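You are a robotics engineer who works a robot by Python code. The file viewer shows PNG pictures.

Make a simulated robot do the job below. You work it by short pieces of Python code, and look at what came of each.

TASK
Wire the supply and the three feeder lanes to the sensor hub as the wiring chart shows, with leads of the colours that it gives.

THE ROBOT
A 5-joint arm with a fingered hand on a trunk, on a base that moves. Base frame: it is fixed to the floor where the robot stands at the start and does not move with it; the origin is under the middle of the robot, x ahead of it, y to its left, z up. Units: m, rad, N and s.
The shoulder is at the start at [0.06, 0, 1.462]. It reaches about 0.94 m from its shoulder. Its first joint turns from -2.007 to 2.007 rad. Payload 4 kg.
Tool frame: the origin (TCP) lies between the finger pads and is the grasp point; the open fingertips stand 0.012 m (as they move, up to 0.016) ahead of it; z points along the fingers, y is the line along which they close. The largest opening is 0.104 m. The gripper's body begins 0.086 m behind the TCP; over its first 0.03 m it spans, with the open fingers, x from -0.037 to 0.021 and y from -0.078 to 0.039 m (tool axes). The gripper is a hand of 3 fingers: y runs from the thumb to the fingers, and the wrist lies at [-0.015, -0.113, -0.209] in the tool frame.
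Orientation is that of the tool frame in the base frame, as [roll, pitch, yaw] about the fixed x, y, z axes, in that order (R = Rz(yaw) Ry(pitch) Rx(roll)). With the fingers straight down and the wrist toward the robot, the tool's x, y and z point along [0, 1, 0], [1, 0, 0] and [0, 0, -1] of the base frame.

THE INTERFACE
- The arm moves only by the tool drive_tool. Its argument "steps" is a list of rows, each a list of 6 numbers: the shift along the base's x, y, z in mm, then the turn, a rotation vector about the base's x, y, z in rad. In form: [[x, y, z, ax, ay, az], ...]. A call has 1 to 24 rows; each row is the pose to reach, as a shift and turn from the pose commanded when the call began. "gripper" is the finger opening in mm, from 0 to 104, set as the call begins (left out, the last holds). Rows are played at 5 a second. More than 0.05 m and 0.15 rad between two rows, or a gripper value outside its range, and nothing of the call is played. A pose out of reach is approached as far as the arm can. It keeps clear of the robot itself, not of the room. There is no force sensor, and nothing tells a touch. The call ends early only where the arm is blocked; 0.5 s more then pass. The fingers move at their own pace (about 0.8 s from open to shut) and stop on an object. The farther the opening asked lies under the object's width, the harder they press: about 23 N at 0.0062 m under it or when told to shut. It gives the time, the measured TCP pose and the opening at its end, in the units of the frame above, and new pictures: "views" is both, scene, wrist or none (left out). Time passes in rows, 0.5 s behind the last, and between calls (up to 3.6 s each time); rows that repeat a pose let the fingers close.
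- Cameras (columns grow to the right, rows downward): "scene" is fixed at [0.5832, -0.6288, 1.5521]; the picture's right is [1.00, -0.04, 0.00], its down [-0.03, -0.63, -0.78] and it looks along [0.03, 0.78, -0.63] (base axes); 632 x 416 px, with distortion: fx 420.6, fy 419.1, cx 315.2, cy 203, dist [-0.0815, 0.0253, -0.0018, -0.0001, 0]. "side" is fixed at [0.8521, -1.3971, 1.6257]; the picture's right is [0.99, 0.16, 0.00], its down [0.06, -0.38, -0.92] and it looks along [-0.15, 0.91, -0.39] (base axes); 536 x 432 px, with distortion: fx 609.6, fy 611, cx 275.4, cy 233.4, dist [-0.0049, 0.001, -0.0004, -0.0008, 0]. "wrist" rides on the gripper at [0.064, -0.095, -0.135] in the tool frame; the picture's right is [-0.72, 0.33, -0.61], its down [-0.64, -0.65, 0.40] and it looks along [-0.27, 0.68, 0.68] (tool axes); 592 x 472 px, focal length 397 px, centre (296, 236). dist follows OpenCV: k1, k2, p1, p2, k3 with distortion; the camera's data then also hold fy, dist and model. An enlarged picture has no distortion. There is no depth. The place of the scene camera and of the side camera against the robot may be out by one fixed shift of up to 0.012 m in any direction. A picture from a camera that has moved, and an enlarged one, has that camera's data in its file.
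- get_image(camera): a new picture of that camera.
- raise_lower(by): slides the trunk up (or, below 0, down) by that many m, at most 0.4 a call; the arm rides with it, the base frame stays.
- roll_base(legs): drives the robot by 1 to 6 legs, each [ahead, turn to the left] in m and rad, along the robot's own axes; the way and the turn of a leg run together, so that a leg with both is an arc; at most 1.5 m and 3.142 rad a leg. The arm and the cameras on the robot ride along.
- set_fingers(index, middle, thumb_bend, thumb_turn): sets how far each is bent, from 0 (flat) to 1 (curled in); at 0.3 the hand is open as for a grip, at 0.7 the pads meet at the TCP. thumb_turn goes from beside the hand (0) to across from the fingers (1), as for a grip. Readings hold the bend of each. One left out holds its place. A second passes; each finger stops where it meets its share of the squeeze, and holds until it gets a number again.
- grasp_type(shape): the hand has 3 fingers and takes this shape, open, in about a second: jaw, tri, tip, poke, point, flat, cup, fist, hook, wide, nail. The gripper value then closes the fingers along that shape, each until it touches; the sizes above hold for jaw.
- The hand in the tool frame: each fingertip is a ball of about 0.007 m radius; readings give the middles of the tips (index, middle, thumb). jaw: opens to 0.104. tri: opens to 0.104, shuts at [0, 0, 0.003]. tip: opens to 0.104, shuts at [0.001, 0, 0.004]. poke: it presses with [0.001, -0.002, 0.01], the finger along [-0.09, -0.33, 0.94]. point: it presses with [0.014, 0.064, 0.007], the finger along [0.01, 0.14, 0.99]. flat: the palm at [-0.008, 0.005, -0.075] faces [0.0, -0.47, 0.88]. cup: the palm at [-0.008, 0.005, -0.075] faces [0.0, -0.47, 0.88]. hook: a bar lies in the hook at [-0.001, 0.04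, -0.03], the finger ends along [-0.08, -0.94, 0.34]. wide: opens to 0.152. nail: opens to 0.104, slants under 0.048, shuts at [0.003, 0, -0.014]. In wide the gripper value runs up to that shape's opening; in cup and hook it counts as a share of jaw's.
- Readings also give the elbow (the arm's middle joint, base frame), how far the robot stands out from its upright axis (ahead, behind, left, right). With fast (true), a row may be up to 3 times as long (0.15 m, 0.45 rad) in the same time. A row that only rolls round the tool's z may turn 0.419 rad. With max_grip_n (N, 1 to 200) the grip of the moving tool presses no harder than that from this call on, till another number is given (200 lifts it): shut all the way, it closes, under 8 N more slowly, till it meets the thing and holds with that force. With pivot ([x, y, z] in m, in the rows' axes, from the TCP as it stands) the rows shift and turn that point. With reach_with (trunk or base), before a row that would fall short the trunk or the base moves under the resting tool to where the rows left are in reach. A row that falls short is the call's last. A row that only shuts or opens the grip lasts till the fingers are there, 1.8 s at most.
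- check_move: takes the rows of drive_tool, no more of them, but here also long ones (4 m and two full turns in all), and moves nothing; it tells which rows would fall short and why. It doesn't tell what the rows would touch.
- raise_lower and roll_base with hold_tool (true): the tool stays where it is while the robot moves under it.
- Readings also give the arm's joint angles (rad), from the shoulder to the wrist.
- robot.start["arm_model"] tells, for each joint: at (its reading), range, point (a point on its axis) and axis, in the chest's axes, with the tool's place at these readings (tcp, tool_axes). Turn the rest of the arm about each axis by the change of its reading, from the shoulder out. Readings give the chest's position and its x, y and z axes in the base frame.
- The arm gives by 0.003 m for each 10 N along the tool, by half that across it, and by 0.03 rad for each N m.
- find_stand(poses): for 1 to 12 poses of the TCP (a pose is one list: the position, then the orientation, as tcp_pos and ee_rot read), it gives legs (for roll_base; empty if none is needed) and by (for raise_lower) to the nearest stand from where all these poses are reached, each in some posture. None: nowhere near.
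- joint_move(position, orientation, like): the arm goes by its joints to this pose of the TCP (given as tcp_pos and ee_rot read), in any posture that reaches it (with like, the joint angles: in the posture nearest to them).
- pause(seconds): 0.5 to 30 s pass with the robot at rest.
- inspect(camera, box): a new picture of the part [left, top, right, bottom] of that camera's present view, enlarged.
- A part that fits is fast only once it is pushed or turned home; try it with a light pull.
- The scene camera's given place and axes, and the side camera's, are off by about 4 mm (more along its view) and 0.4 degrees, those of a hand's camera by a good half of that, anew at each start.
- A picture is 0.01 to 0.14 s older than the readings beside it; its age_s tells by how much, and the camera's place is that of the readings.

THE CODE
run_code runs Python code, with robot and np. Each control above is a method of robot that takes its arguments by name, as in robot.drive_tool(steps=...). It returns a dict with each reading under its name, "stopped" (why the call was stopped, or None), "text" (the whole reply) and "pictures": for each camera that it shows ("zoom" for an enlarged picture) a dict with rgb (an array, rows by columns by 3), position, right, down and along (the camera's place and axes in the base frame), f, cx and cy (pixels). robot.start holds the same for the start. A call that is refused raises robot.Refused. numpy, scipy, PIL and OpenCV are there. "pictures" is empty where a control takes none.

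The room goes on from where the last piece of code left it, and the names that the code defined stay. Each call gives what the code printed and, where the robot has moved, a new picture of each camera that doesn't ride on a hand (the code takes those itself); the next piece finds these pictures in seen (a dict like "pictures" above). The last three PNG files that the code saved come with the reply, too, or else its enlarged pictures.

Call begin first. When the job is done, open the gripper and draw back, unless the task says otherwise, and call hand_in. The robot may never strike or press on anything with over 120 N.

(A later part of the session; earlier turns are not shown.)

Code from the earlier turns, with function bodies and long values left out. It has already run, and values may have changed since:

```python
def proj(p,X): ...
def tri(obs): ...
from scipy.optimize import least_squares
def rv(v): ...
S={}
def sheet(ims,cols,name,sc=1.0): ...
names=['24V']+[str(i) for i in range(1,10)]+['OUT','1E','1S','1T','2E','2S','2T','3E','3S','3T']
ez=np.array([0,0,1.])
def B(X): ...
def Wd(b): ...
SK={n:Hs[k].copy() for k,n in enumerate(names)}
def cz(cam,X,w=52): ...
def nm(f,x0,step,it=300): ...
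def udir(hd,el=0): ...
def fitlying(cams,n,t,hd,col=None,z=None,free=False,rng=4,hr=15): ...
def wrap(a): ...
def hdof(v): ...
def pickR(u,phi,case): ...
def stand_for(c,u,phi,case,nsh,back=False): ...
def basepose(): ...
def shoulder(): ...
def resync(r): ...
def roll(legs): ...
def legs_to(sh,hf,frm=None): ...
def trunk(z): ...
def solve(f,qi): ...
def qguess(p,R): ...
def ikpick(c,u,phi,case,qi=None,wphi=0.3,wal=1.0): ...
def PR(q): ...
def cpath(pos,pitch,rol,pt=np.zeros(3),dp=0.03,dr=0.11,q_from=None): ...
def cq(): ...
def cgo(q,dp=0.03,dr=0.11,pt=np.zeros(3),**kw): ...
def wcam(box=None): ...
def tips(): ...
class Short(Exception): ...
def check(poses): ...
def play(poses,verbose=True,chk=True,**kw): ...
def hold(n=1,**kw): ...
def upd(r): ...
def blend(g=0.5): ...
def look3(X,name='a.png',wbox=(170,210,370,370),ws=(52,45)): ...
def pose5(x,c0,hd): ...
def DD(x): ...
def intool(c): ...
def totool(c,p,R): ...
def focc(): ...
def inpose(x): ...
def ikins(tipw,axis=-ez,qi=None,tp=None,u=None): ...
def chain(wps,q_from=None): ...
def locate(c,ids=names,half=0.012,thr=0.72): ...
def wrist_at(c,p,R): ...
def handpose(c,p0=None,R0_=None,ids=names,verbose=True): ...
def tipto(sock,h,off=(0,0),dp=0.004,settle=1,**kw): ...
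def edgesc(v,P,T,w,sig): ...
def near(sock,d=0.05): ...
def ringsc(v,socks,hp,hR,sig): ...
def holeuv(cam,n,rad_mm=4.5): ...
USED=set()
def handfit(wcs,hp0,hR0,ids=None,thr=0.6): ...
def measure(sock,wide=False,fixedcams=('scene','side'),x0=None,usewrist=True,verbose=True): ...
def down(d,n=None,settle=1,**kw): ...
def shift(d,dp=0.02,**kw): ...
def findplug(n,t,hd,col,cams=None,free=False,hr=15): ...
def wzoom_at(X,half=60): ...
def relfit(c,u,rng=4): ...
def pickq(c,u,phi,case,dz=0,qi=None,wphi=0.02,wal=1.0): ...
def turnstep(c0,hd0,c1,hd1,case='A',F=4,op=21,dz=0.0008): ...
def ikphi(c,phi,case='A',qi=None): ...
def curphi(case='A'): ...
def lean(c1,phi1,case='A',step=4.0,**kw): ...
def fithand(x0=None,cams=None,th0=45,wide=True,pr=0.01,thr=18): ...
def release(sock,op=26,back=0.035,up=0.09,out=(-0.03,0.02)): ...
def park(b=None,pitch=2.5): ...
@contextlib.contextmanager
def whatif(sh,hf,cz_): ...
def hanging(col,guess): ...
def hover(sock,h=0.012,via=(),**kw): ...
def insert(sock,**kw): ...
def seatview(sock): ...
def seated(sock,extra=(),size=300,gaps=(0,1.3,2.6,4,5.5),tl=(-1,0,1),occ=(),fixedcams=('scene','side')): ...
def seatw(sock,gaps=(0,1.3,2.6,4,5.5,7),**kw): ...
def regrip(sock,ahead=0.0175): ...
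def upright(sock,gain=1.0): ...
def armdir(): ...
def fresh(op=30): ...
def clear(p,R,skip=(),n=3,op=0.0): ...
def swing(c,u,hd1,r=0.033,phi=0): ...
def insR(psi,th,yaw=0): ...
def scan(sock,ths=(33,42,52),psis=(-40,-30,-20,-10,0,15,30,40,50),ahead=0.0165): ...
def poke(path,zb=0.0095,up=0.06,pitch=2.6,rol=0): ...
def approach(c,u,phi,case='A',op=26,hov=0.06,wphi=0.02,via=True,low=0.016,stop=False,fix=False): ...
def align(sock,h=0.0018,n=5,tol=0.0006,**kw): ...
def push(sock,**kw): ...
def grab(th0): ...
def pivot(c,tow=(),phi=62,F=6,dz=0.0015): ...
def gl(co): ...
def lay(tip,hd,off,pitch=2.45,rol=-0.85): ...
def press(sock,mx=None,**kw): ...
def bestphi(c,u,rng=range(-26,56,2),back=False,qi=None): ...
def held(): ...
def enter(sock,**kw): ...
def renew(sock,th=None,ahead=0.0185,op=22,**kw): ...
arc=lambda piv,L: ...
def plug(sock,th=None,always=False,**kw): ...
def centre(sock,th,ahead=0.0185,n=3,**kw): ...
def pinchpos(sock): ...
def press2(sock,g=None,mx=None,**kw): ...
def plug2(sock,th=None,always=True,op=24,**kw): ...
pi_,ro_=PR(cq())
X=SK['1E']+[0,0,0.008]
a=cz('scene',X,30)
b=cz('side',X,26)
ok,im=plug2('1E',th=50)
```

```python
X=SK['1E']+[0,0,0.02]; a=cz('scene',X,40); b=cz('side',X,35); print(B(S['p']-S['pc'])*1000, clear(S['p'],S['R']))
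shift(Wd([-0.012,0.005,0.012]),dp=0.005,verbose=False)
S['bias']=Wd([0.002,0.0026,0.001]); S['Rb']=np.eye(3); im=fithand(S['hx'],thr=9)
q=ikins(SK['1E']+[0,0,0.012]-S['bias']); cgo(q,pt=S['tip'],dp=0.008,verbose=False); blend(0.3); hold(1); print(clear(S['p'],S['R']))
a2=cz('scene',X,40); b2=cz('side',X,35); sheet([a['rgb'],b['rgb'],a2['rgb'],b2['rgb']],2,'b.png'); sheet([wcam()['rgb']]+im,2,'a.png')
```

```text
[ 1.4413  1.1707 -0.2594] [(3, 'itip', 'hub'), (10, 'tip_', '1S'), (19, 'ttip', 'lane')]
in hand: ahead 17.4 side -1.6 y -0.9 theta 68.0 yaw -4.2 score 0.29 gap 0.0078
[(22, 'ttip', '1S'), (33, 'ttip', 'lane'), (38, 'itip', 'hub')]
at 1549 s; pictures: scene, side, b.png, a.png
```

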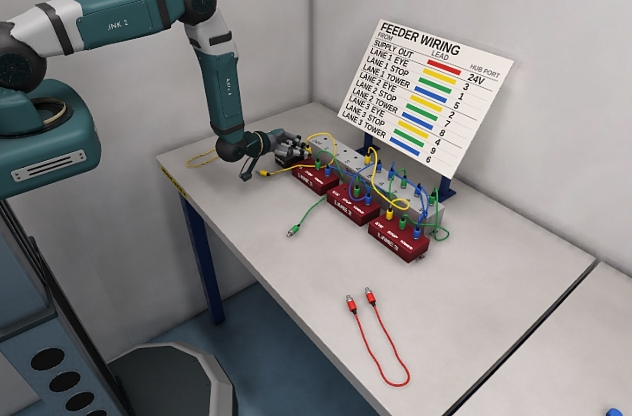

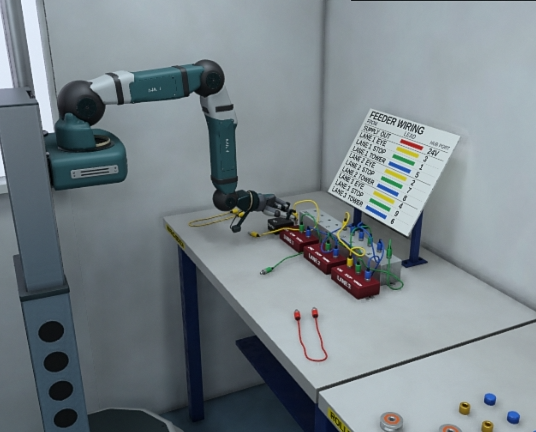

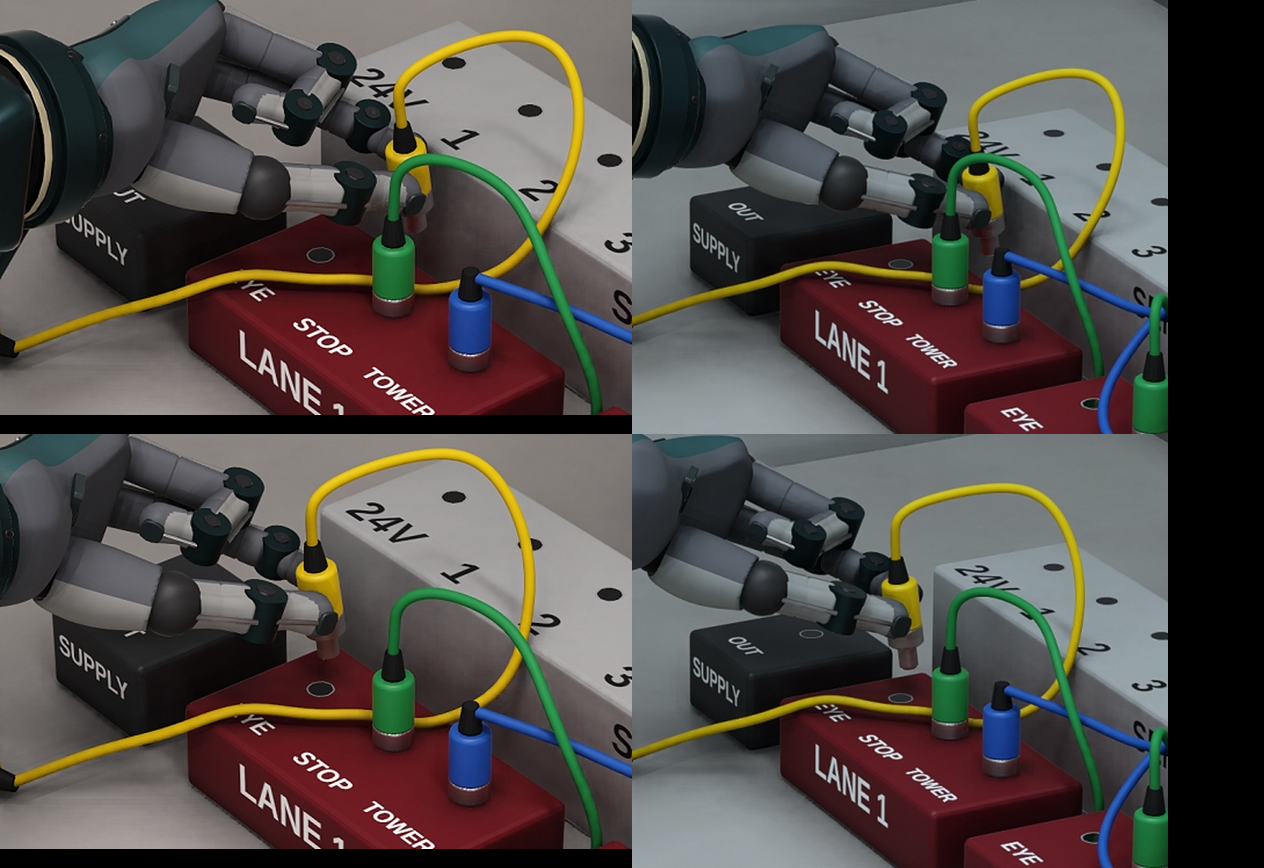

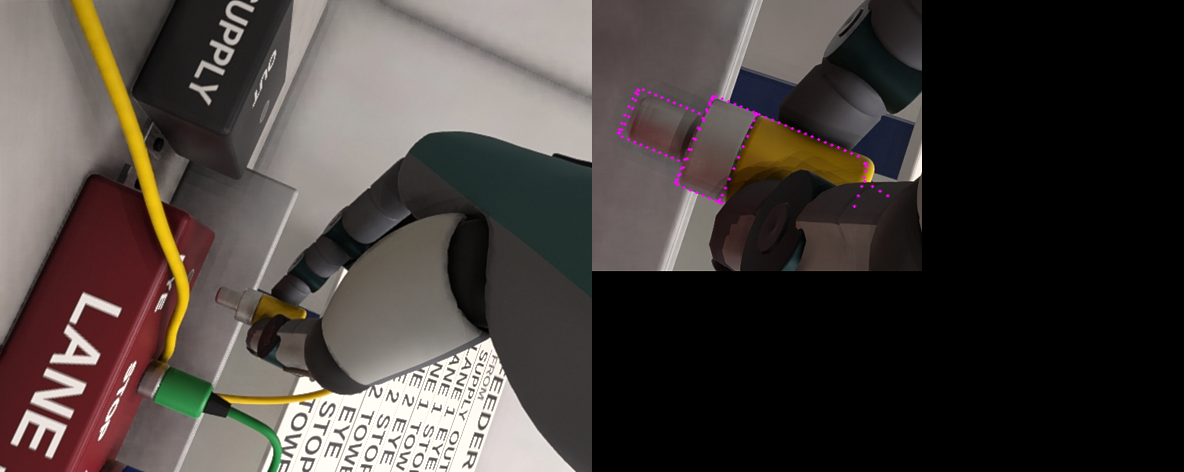

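```python
def handfit(wcs,hp0,hR0,ids=None,thr=0.6):
    ob=[]
    for c in wcs:
        cw=wrist_at(c,hp0,hR0)
        for n in (ids or names):
            d_=cw['position']-SK[n]
            if n in USED or np.linalg.norm(SK[n]-hp0)>0.2 or d_[2]/np.linalg.norm(d_)<0.11: continue
            uv,s_=holeuv(cw,n)
            if s_>thr: ob.append((c,n,uv,s_,c['f']/np.linalg.norm(SK[n]-cw['position'])*1e-3))
    mk=lambda x:(hp0+x[:3]*1e-3,rv(x[3:]*1e-3)@hR0)
    for it in range(4):
        f=lambda x:np.r_[np.concatenate([(proj(wrist_at(c,*mk(x)),SK[n])-uv)/pm/0.12 for c,n,uv,_,pm in ob]+[np.zeros(0)]),x[:3]/1.5,x[3:]/2.5]
        s=least_squares(lambda x:np.r_[np.arcsinh(f(x)[:-6]/2)*2,f(x)[-6:]],np.zeros(6)); res=[float(np.linalg.norm(f(s.x)[2*i:2*i+2])*.12) for i in range(len(ob))]
        if ob and max(res)>0.8: ob.pop(int(np.argmax(res))); continue
        break
    if np.linalg.norm(s.x[:3])>4.5:
        print('  hole fit rejected',np.round(s.x,1)); return hp0,hR0,np.eye(3)*1.5**2,[]
    J=s.jac; C=np.linalg.inv(J.T@J)[:3,:3]
    return mk(s.x)+(C,[(o[1],round(o[3],2),round(r_,2)) for o,r_ in zip(ob,res)])
im=measure('1E',wide=True,x0=np.array([16.8,-0.7,-1.3,62/3,0])); sheet(im,3,'a.png')
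```

```text
holes 0 [] sd [1.5 1.5 1.5]
ahead 17.0 side -1.7 y -0.7 th 61.1 yaw -0.6 scores [0.37 0.4  0.49] hand-cmd [1.6 2.5 1.9] | TIP [ 3.8  -0.53 13.59] tilt [ 7.5 -1.4] gap 0.0078
at 1549 s; pictures: a.png
```

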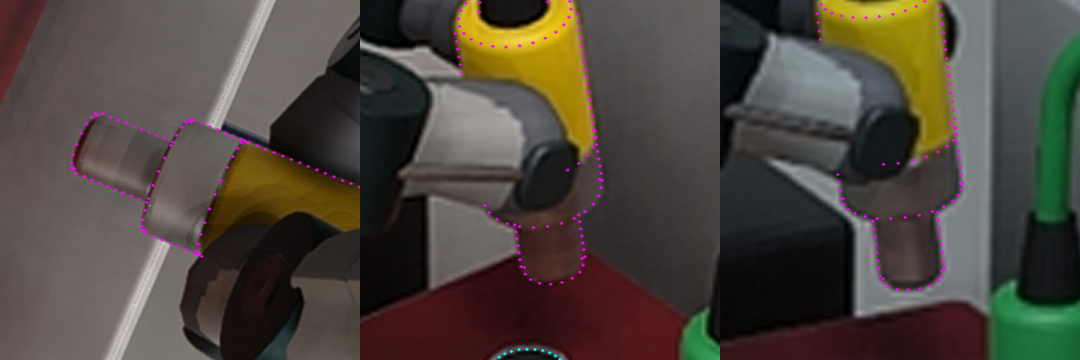

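```python
ok,im=plug2('1E',th=50); sheet(im,3,'a.png',0.85)
```

```text
holes 0 [] sd [1.5 1.5 1.5]
ahead 16.7 side -1.0 y -1.6 th 61.0 yaw 2.0 scores [0.26 0.38 0.39] hand-cmd [1.3 2.1 1.9] | TIP [-0.69  0.26  2.18] tilt [1.8 2. ] gap 0.0078
 holes 1 [] sd [1.37 0.53 0.42]
ahead 16.7 side -1.1 y -1.5 th 61.0 yaw 2.0 scores [0.25 0.39 0.4 ] hand-cmd [0.9 2.1 1.9] | TIP [-0.31 -0.06  1.84] tilt [-0.1  0.1] gap 0.0078
1E collar gap mm 10.07 tilt -0.5 -1.3 off 0.0 0.0 score 0.29
 holes 0 hand-cmd [2.3 2.8 3.5] tips [[1.1, 11.1, 4.3], [0.8, -11.7, 3.0]]
1E collar gap mm 8.01 tilt 3.8 -0.7 off -0.1 0.0 score 0.27
 holes 0 hand-cmd [2.  2.5 5.3] tips [[1.1, 11.1, 4.3], [1.6, -12.3, 1.7]]
at 1556 s; pictures: scene, side, a.png
```

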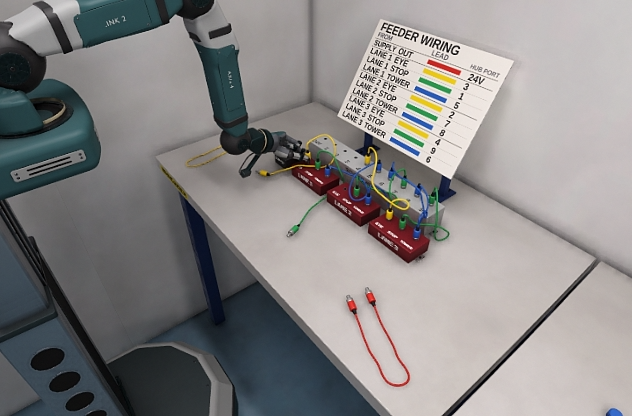

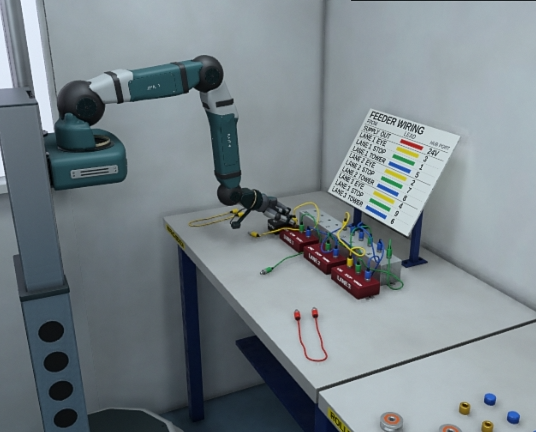

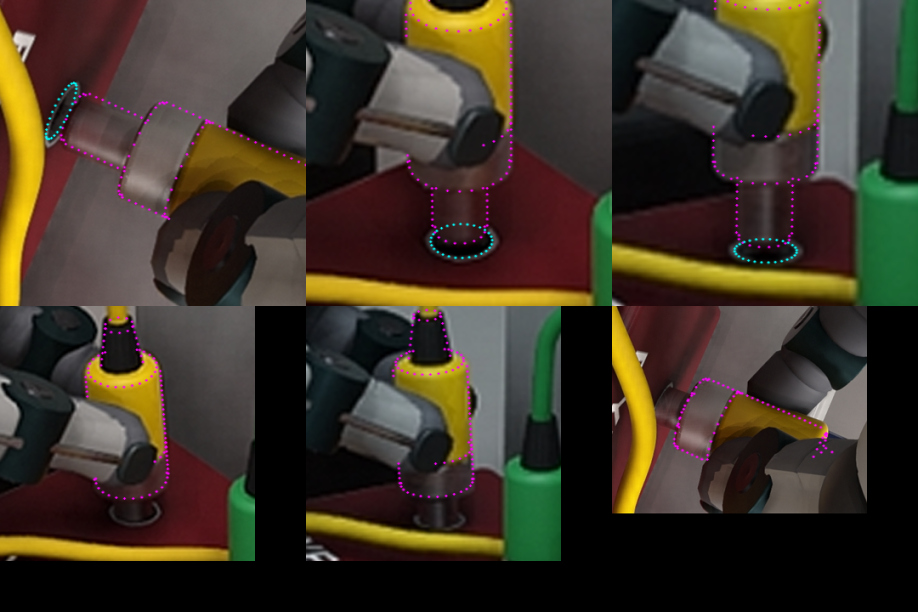

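```python
ok,im=press2('1E',mx=0.0165,gaps=(0,1.3,2.6,4,5.5,7,8.5)); print(ok); sheet(im,3,'a.png')
```

```text
in hand: ahead 15.7 side -1.1 y -0.9 theta 57.4 yaw -1.4 score 0.27 gap 0.0062
  pinch-socket by holes [-0.2  1.7 23.4] by plug [-1.9  1.3 24. ] sep 23.4
Traceback (most recent call last):
  File "code200", line 1, in <module>
    ok,im=press2('1E',mx=0.0165,gaps=(0,1.3,2.6,4,5.5,7,8.5)); print(ok); sheet(im,3,'a.png')
          ~~~~~~^^^^^^^^^^^^^^^^^^^^^^^^^^^^^^^^^^^^^^^^^^^^^
  File "code178", line 7, in press2
    shift(0.9*e-0.001*ez,dp=0.002,verbose=False); hold(1); tot+=0.001; im=seatw(sock,gaps=(0,2,4,5.5,7),**kw); e=err()
                                                                          ~~~~~^^^^^^^^^^^^^^^^^^^^^^^^^^^^^^
TypeError: seatw() got multiple values for keyword argument 'gaps'
at 1557 s; pictures: scene, side, 3128_zoom.png
```

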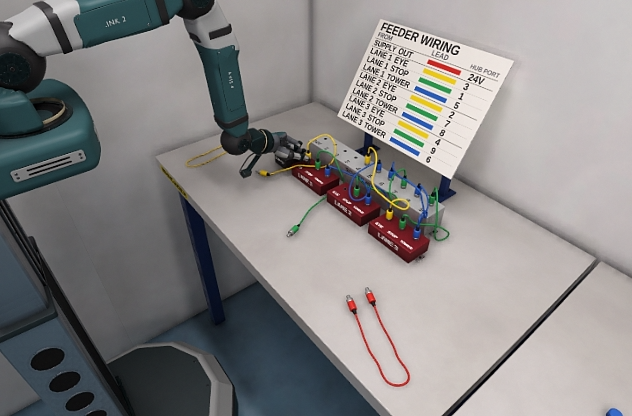

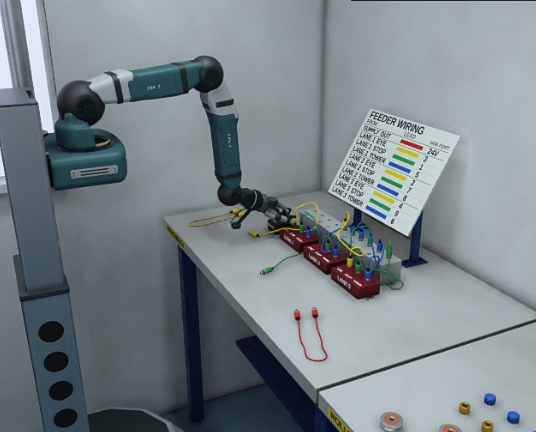

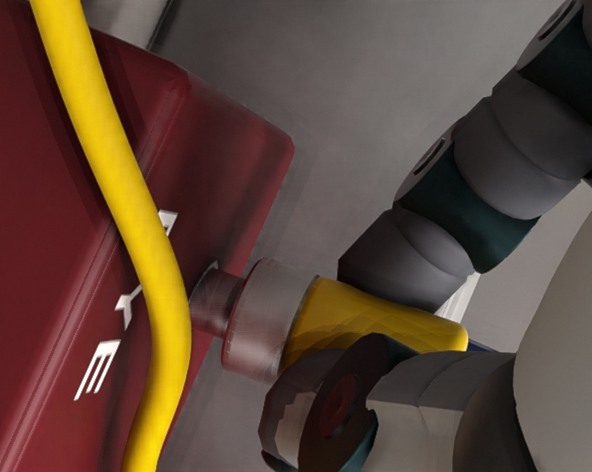

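```python
def press2(sock,mx=None,**kw):
    tot=0; g0=S['sgap']*1e-3; l0=max(S['p'][2]-S['pc'][2],0); mx=g0+0.0125-l0 if mx is None else mx; S['bias']=S['hp']-S['p']; GA=(0,1.3,2.6,4,5.5,7,8.5)
    def err():
        g1,g2,im=pinchpos(sock); agree=np.linalg.norm((g1-g2)[:2])<0.0012; g=0.5*(g1+g2) if agree else g2
        if not agree: S['bias']=S['bias']+0.6*np.clip(g2-g1,-0.002,0.002)
        e=SK[sock]-g; e[2]=0; n_=np.linalg.norm(e); return e*min(1,0.003/max(n_,1e-6))
    e=err()
    if np.linalg.norm(e)>0.0012:
        shift(0.9*e-0.001*ez,dp=0.002,verbose=False); hold(1); tot+=0.001; im=seatw(sock,gaps=GA,**kw); e=err()
    while tot<mx:
        d=min(0.0045,max(S['sgap']*1e-3+0.001,0.0018)); last=S['sgap']<0.6 and tot>0.001
        shift(0.7*e-d*ez-0.08*d*armdir(),dp=0.002,verbose=False); hold(1); tot+=d; im=seatw(sock,gaps=GA,**kw); assert held(),'lost'
        if last or (S['sgap']<0.25 and tot+l0>g0+0.004): break
        e=err(); t_=tips()
        if t_[0,1]-t_[2,1]<0.016 and S['sgap']>1.5: print('grip creeping'); break
    lag=S['p'][2]-S['pc'][2]; print('lag %.1f total %.1f'%(lag*1000,tot*1000))
    d=max(lag-0.0015,0.001); shift(d*ez+0.2*d*armdir(),dp=0.003,verbose=False)
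    return S['sgap']<0.7,im
im=seatw('1E',gaps=(4,5.5,7,8.5)); ok,im2=press2('1E'); print(ok); sheet(im+im2,3,'a.png')
```

```text
1E collar gap mm 5.50 tilt -0.9 -2.6 off 0.1 0.3 score 0.29
 holes 0 hand-cmd [1.8 4.1 4.3] tips [[1.1, 11.1, 4.3], [1.6, -12.3, 1.7]]
in hand: ahead 14.9 side -0.8 y -1.2 theta 55.0 yaw 2.5 score 0.26 gap 0.0062
  pinch-socket by holes [ 1.3  2.1 21.4] by plug [ 0.7  2.2 20.7] sep 23.4
1E collar gap mm 6.35 tilt 0.9 1.1 off -0.0 -0.4 score 0.27
 holes 0 hand-cmd [2.2 3.9 5.8] tips [[1.1, 11.1, 4.3], [1.6, -12.3, 1.7]]
in hand: ahead 16.1 side -0.5 y -1.1 theta 67.8 yaw -3.8 score 0.28 gap 0.0062
  pinch-socket by holes [ 0.8 -0.  21.9] by plug [-0.1 -0.1 22.8] sep 23.4
1E collar gap mm 3.50 tilt 0.5 0.5 off -0.2 -0.1 score 0.26
 holes 0 hand-cmd [1.9 4.6 7.5] tips [[1.1, 11.1, 4.3], [1.6, -12.3, 1.7]]
in hand: ahead 15.0 side -0.8 y -0.9 theta 56.7 yaw 3.4 score 0.23 gap 0.0062
  pinch-socket by holes [-0.1  0.6 19.1] by plug [-0.4  0.5 18.9] sep 23.4
1E collar gap mm 2.56 tilt 4.2 5.8 off 0.1 -0.2 score 0.23
 holes 0 hand-cmd [2.3 3.6 9.9] tips [[1.1, 11.1, 4.3], [1.6, -12.3, 1.7]]
in hand: ahead 15.6 side 0.2 y -1.5 theta 67.8 yaw -3.4 score 0.24 gap 0.0065
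  pinch-socket by holes [ 0.1 -0.7 17.1] by plug [-0.2 -1.5 18.4] sep 23.4
1E collar gap mm 1.82 tilt 3.0 4.3 off 0.1 -0.2 score 0.24
 holes 0 hand-cmd [ 1.8  3.2 10.7] tips [[1.3, 11.6, 4.8], [-1.7, -11.5, 1.8]]
in hand: ahead 14.2 side -0.7 y -1.0 theta 66.9 yaw -3.3 score 0.27 gap 0.0067
  pinch-socket by holes [-0.1 -0.4 15. ] by plug [-1.1 -0.6 15.8] sep 23.1
1E collar gap mm 0.31 tilt 0.7 1.2 off -0.0 -0.3 score 0.25
 holes 0 hand-cmd [ 2.3  3.3 10.4] tips [[-0.4, 11.8, 4.7], [-2.6, -10.4, 2.1]]
in hand: ahead 13.0 side -1.5 y -0.9 theta 64.5 yaw -5.3 score 0.22 gap 0.0067
  pinch-socket by holes [ 1.1  0.1 12.3] by plug [-1.7  0.7 12.6] sep 22.2
lag 8.2 total 16.4
True
at 1563 s; pictures: scene, side, a.png
```

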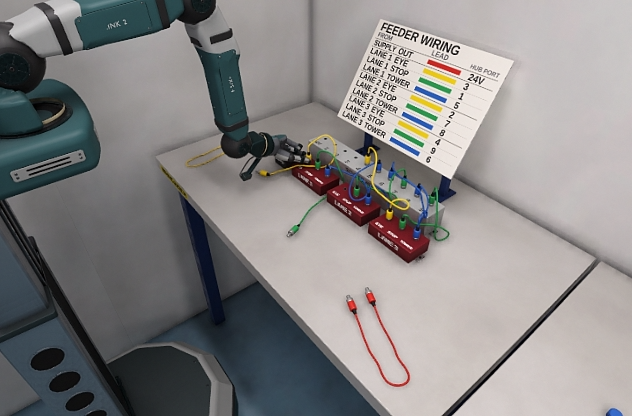

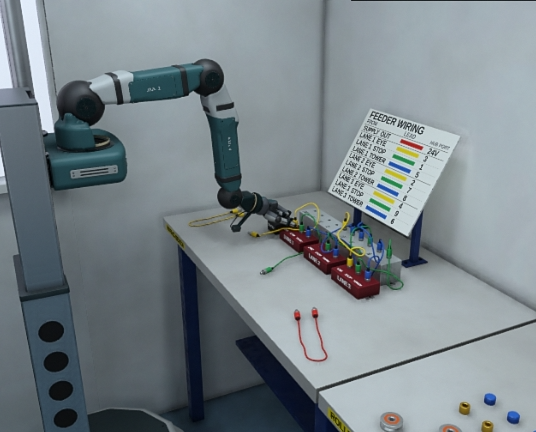

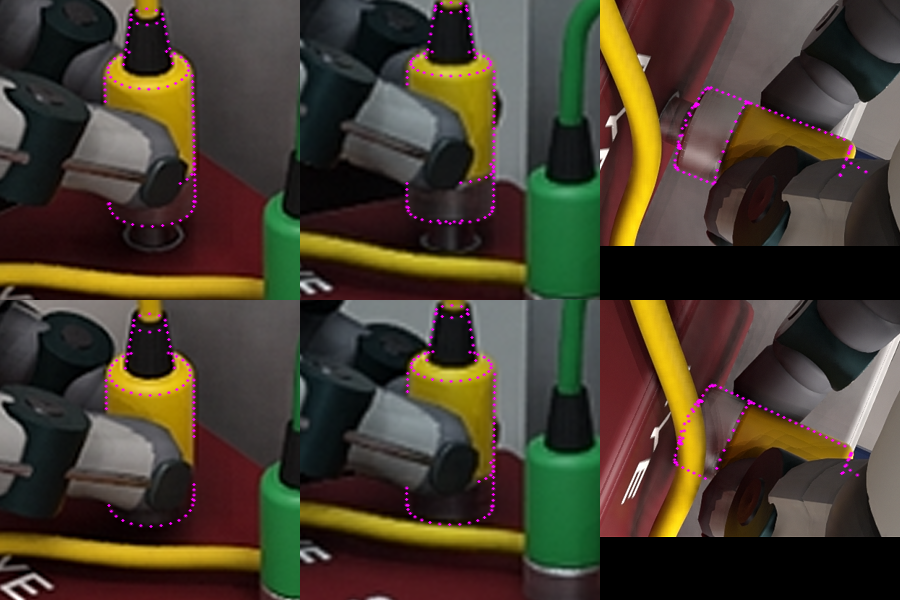

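```python
hold(2,gripper=24); release('1E',op=24,back=0.03,up=0.11,out=(-0.03,0.02)); S['bias']=np.array([0,0,0.0012]); im=seated('1E')+seated('1S')
X=Wd([0.66,-0.02,0.9]); a=cz('scene',X,55); b=cz('side',X,50); sheet(im,4,'a.png'); sheet([a['rgb'],b['rgb']],2,'b.png')
```

```text
1E collar gap mm 1.11 tilt 1.5 3.0 off 0.2 -0.0 score 0.47
1S collar gap mm 0.32 tilt -0.8 -1.5 off -0.1 0.0 score 0.38
at 1567 s; pictures: scene, side, a.png, b.png
```

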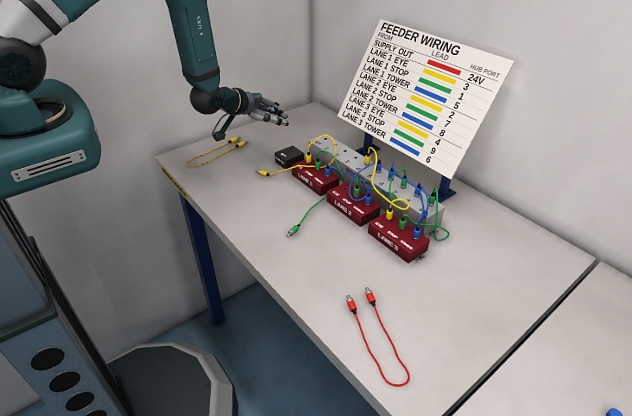

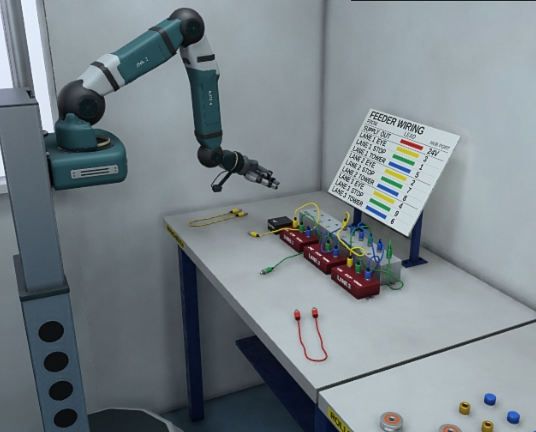

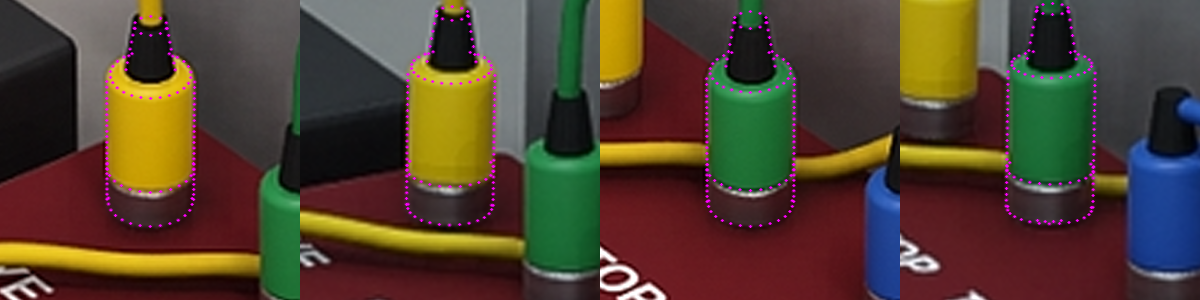

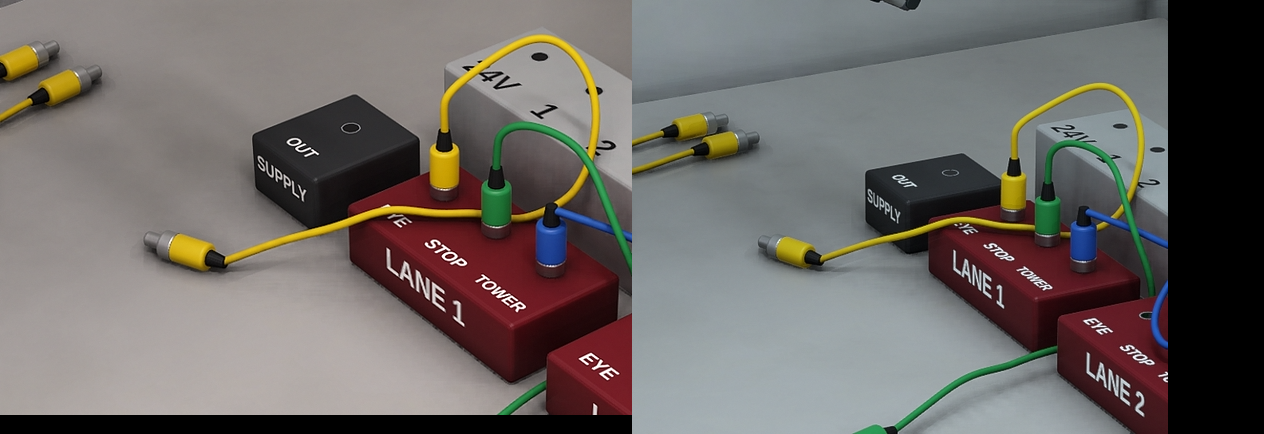

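```python
trunk(1.40); X=tri([(a,(190,251)),(b,(795-632,251))])[0]; print(B(X)); c,u,im=findplug(*B(X)[:2],112,None,hr=18)
ph=bestphi(c,u,range(-26,16,2))
play(chain([((0.60,0.03,1.06),2.4,-0.4)]),verbose=False); fresh(26)
c,u,im2=approach(c,u,ph,op=25,fix=True); c2,u2,sc_,im3=relfit(c,u)
a=cz('scene',c,45); b=cz('side',c,40); sheet([a['rgb'],b['rgb'],im[0],im3],2,'a.png')
```

```text
[0.6127 0.0288 0.868 ]
plug centre [0.613 0.027 0.868] hd 113.6 el 0.0 score 0.47
best phi (np.float64(0.11122712832781881), -12, array([-0.1686,  1.3577,  1.7495, -0.6399, -0.3398]), [(17, 'ipip', 'supply')])
{'mis': 0.1}
 wrist sees offset [ 0.9 -2.4 -0.2] score 0.54
{'mis': 0.1} gap 0.0226 z err 1.4
 wrist sees offset [-2.1  0.9  0.6] score 0.62
at 1578 s; pictures: scene, side, a.png
```

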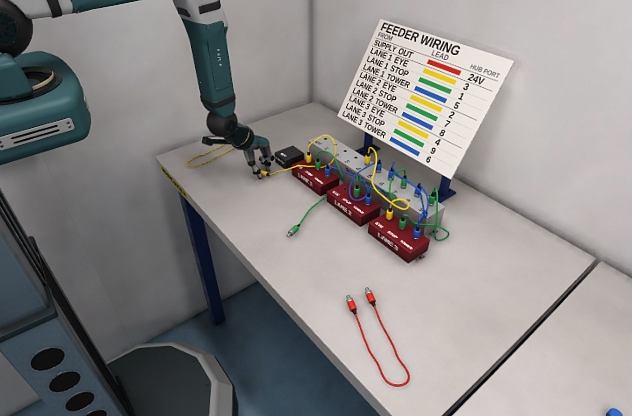

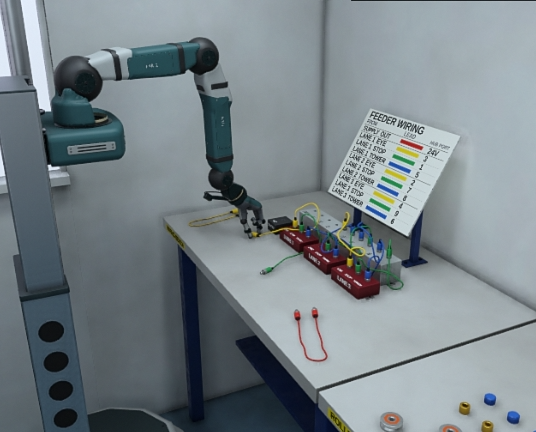

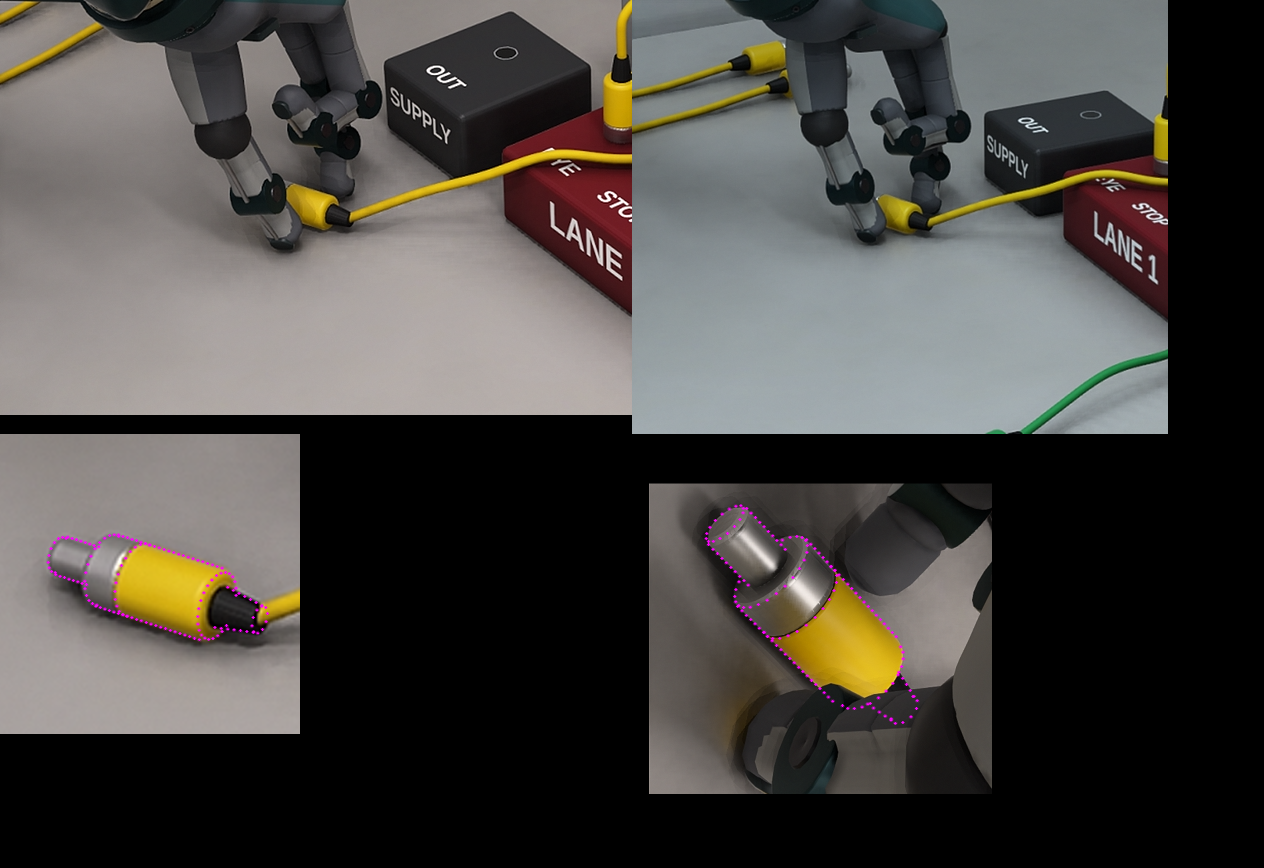

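```python
im=pivot(c,tow=[((-0.006,0.004),12),((0.0,0.006),40),((0.006,0.008),60)],phi=60); print(np.round(tips()*1000,1))
X=S['pc']; a=cz('scene',X+Wd([0.05,-0.03,0]),55); b=cz('side',X+Wd([0.05,-0.03,0]),50); sheet([a['rgb'],b['rgb']]+im,2,'a.png'); print(PR(cq()))
```

```text
in hand: ahead 19.2 side -0.8 y -1.1 theta 98.6 yaw -0.1 score 0.49 gap 0.0073
in hand: ahead 18.6 side 1.0 y -0.9 theta 43.0 yaw -8.4 score 0.44 gap 0.0023
[[  1.5   7.9   4.4]
 [ -8.9  -3.  -56.8]
 [ -0.2 -10.6   3.6]]
(np.float64(1.981523316910748), np.float64(1.2362220227558571))
at 1585 s; pictures: scene, side, a.png
```

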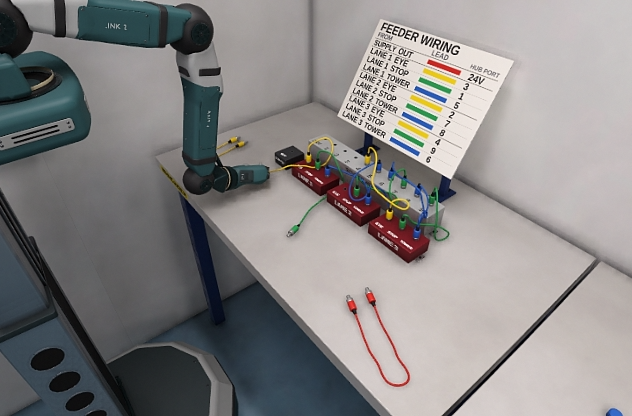

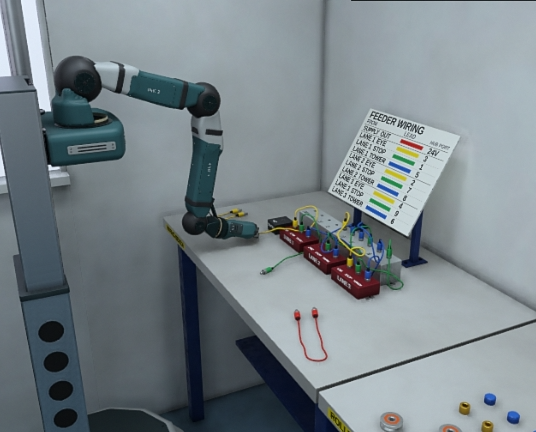

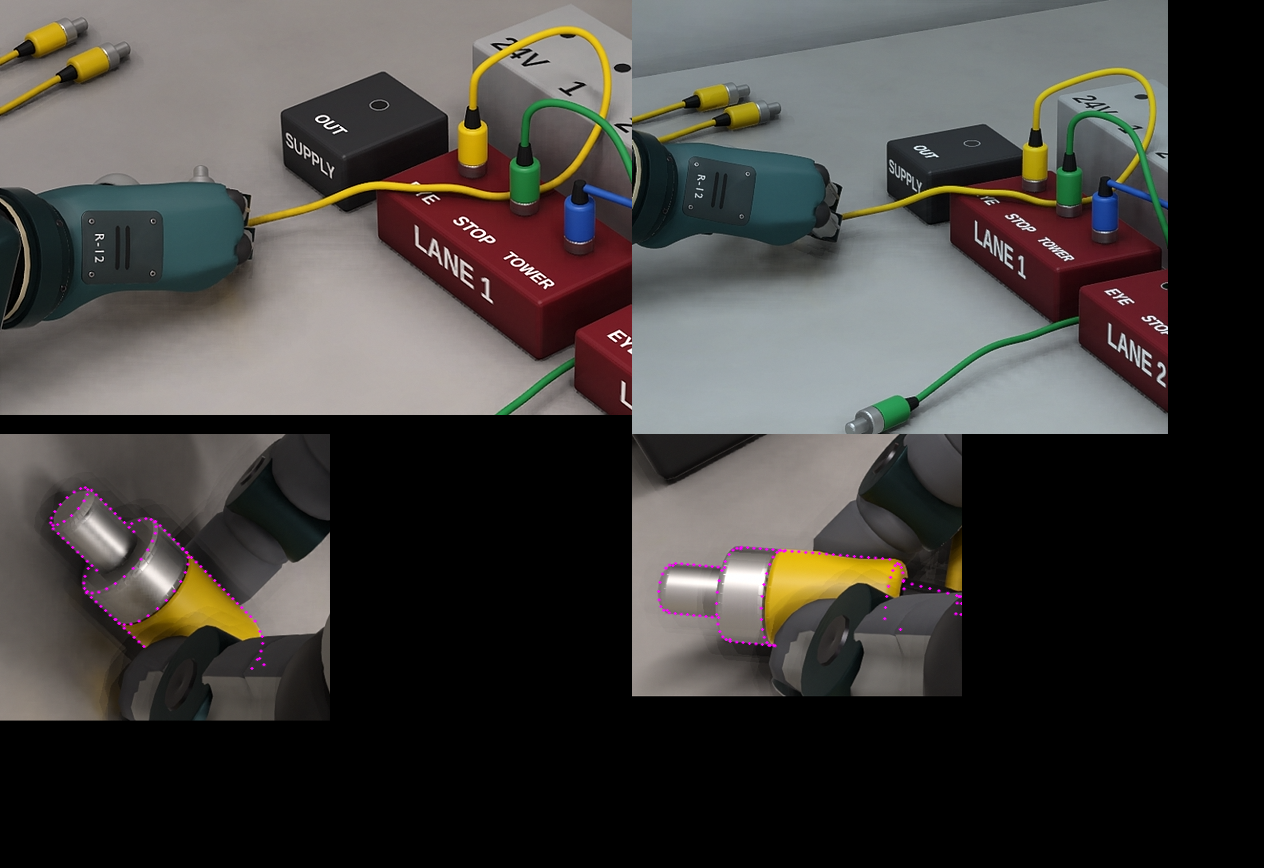

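```python
shift([0,0,0.03],verbose=False)
play(chain([((0.63,0.02,1.0),2.1,0.6),((0.66,-0.03,1.12),2.15,0.0),((0.65,-0.10,1.19),2.2,-0.7,0.02)]))
X=Wd([0.72,-0.1,1.02]); a1=cz('scene',X,80); b1=cz('side',X,70)
play(chain([((0.64,-0.16,1.12),2.15,-0.9,0.02),((0.68,-0.16,1.06),2.1,-0.95,0.02),((0.76,-0.15,1.04),2.1,-0.95,0.015)]))
X=Wd([0.75,-0.12,0.96]); a=cz('scene',X,60); b=cz('side',X,55); sheet([a1['rgb'],b1['rgb'],a['rgb'],b['rgb']],2,'b.png')
```

```text
t 1590.7 pB [ 0.6504 -0.1005  1.1901] err mm [ 0.4 -0.5  0.1] rot [-0.004 -0.002  0.002] q [ 0.052  0.525  2.231 -0.557 -0.703] gap 0.0022 cz 1.3974
t 1594.4 pB [ 0.7598 -0.1503  1.0417] err mm [-0.2 -0.3  1.7] rot [-0.001  0.004 -0.003] q [ 0.103  1.119  1.703 -0.717 -0.948] gap 0.0022 cz 1.3974
at 1594 s; pictures: scene, side, b.png
```

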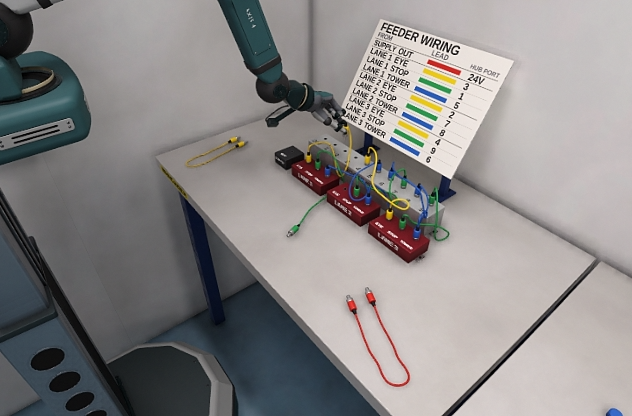

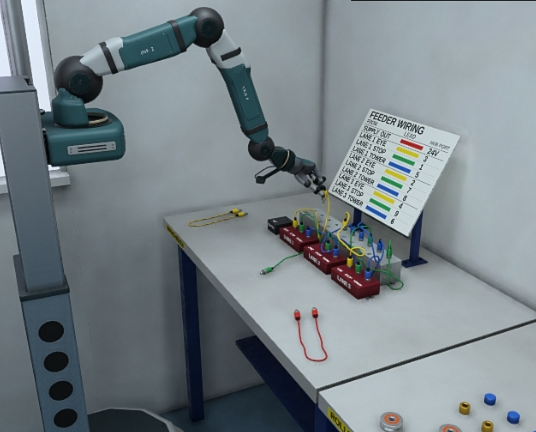

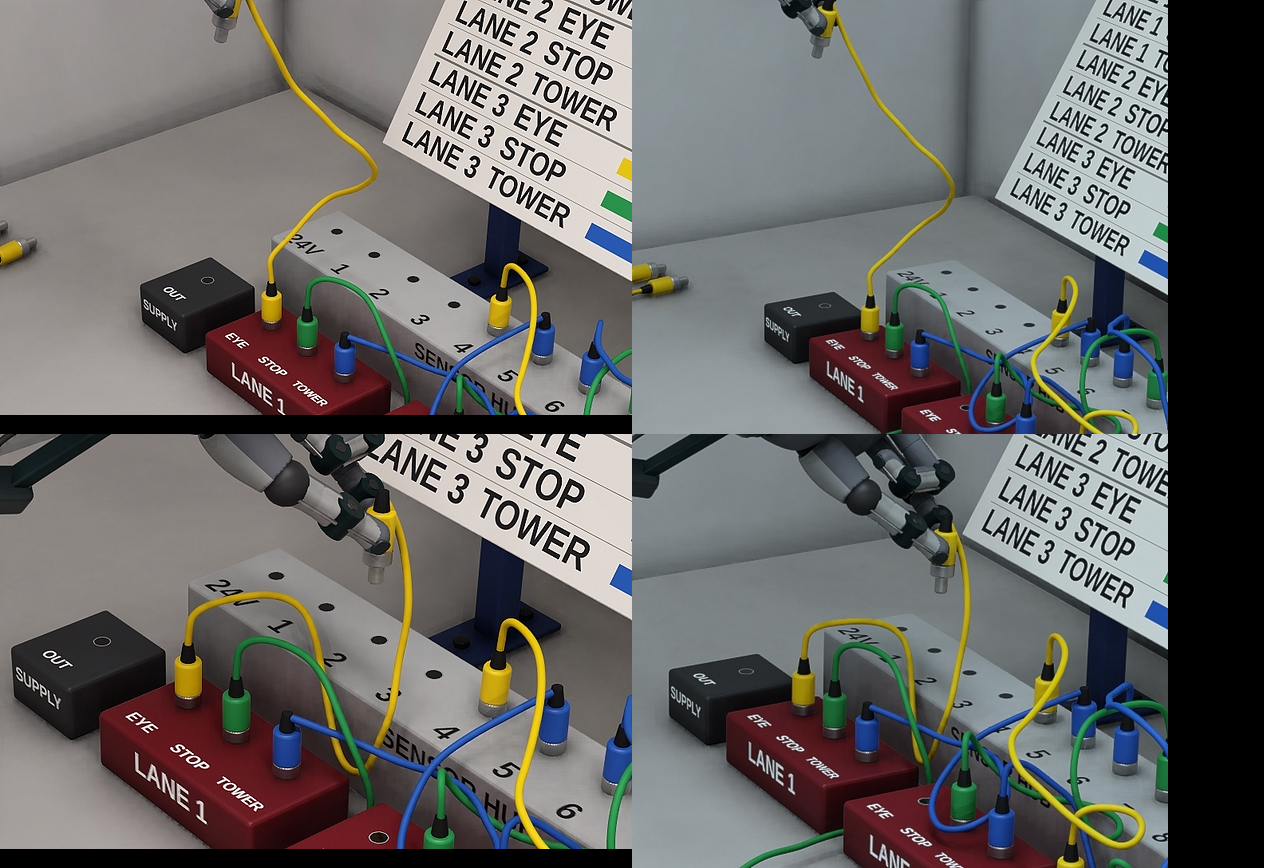

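```python
S['bias']=Wd([0.0015,0.002,0.001]); im=hover('3')
X=SK['3']+[0,0,0.015]; a=cz('scene',X,35); b=cz('side',X,30); sheet(im,3,'a.png'); sheet([a['rgb'],b['rgb'],wcam()['rgb']],2,'b.png'); print(clear(S['pc'],S['Rc']),S['q'])
```

```text
in hand: ahead 18.0 side 1.2 y -1.4 theta 39.9 yaw -8.7 score 0.33 gap 0.0004
 holes 4 [('3', 0.95, 0.11), ('2', 0.97, 0.06), ('3', 0.95, 0.13)] sd [0.26 0.11 0.15]
ahead 17.5 side 1.0 y -1.0 th 44.7 yaw -17.9 scores [0.29 0.27 0.38] hand-cmd [1.8 1.  1.5] | TIP [-4.88 -2.33 12.59] tilt [-10.2  -0.9] gap 0.0005
[(26, 'ttip', '4'), (29, 'ipip', 'chart'), (32, 'ttip', 'hub')] [ 0.086  1.381  1.321 -0.593 -0.838]
at 1597 s; pictures: scene, side, a.png, b.png
```

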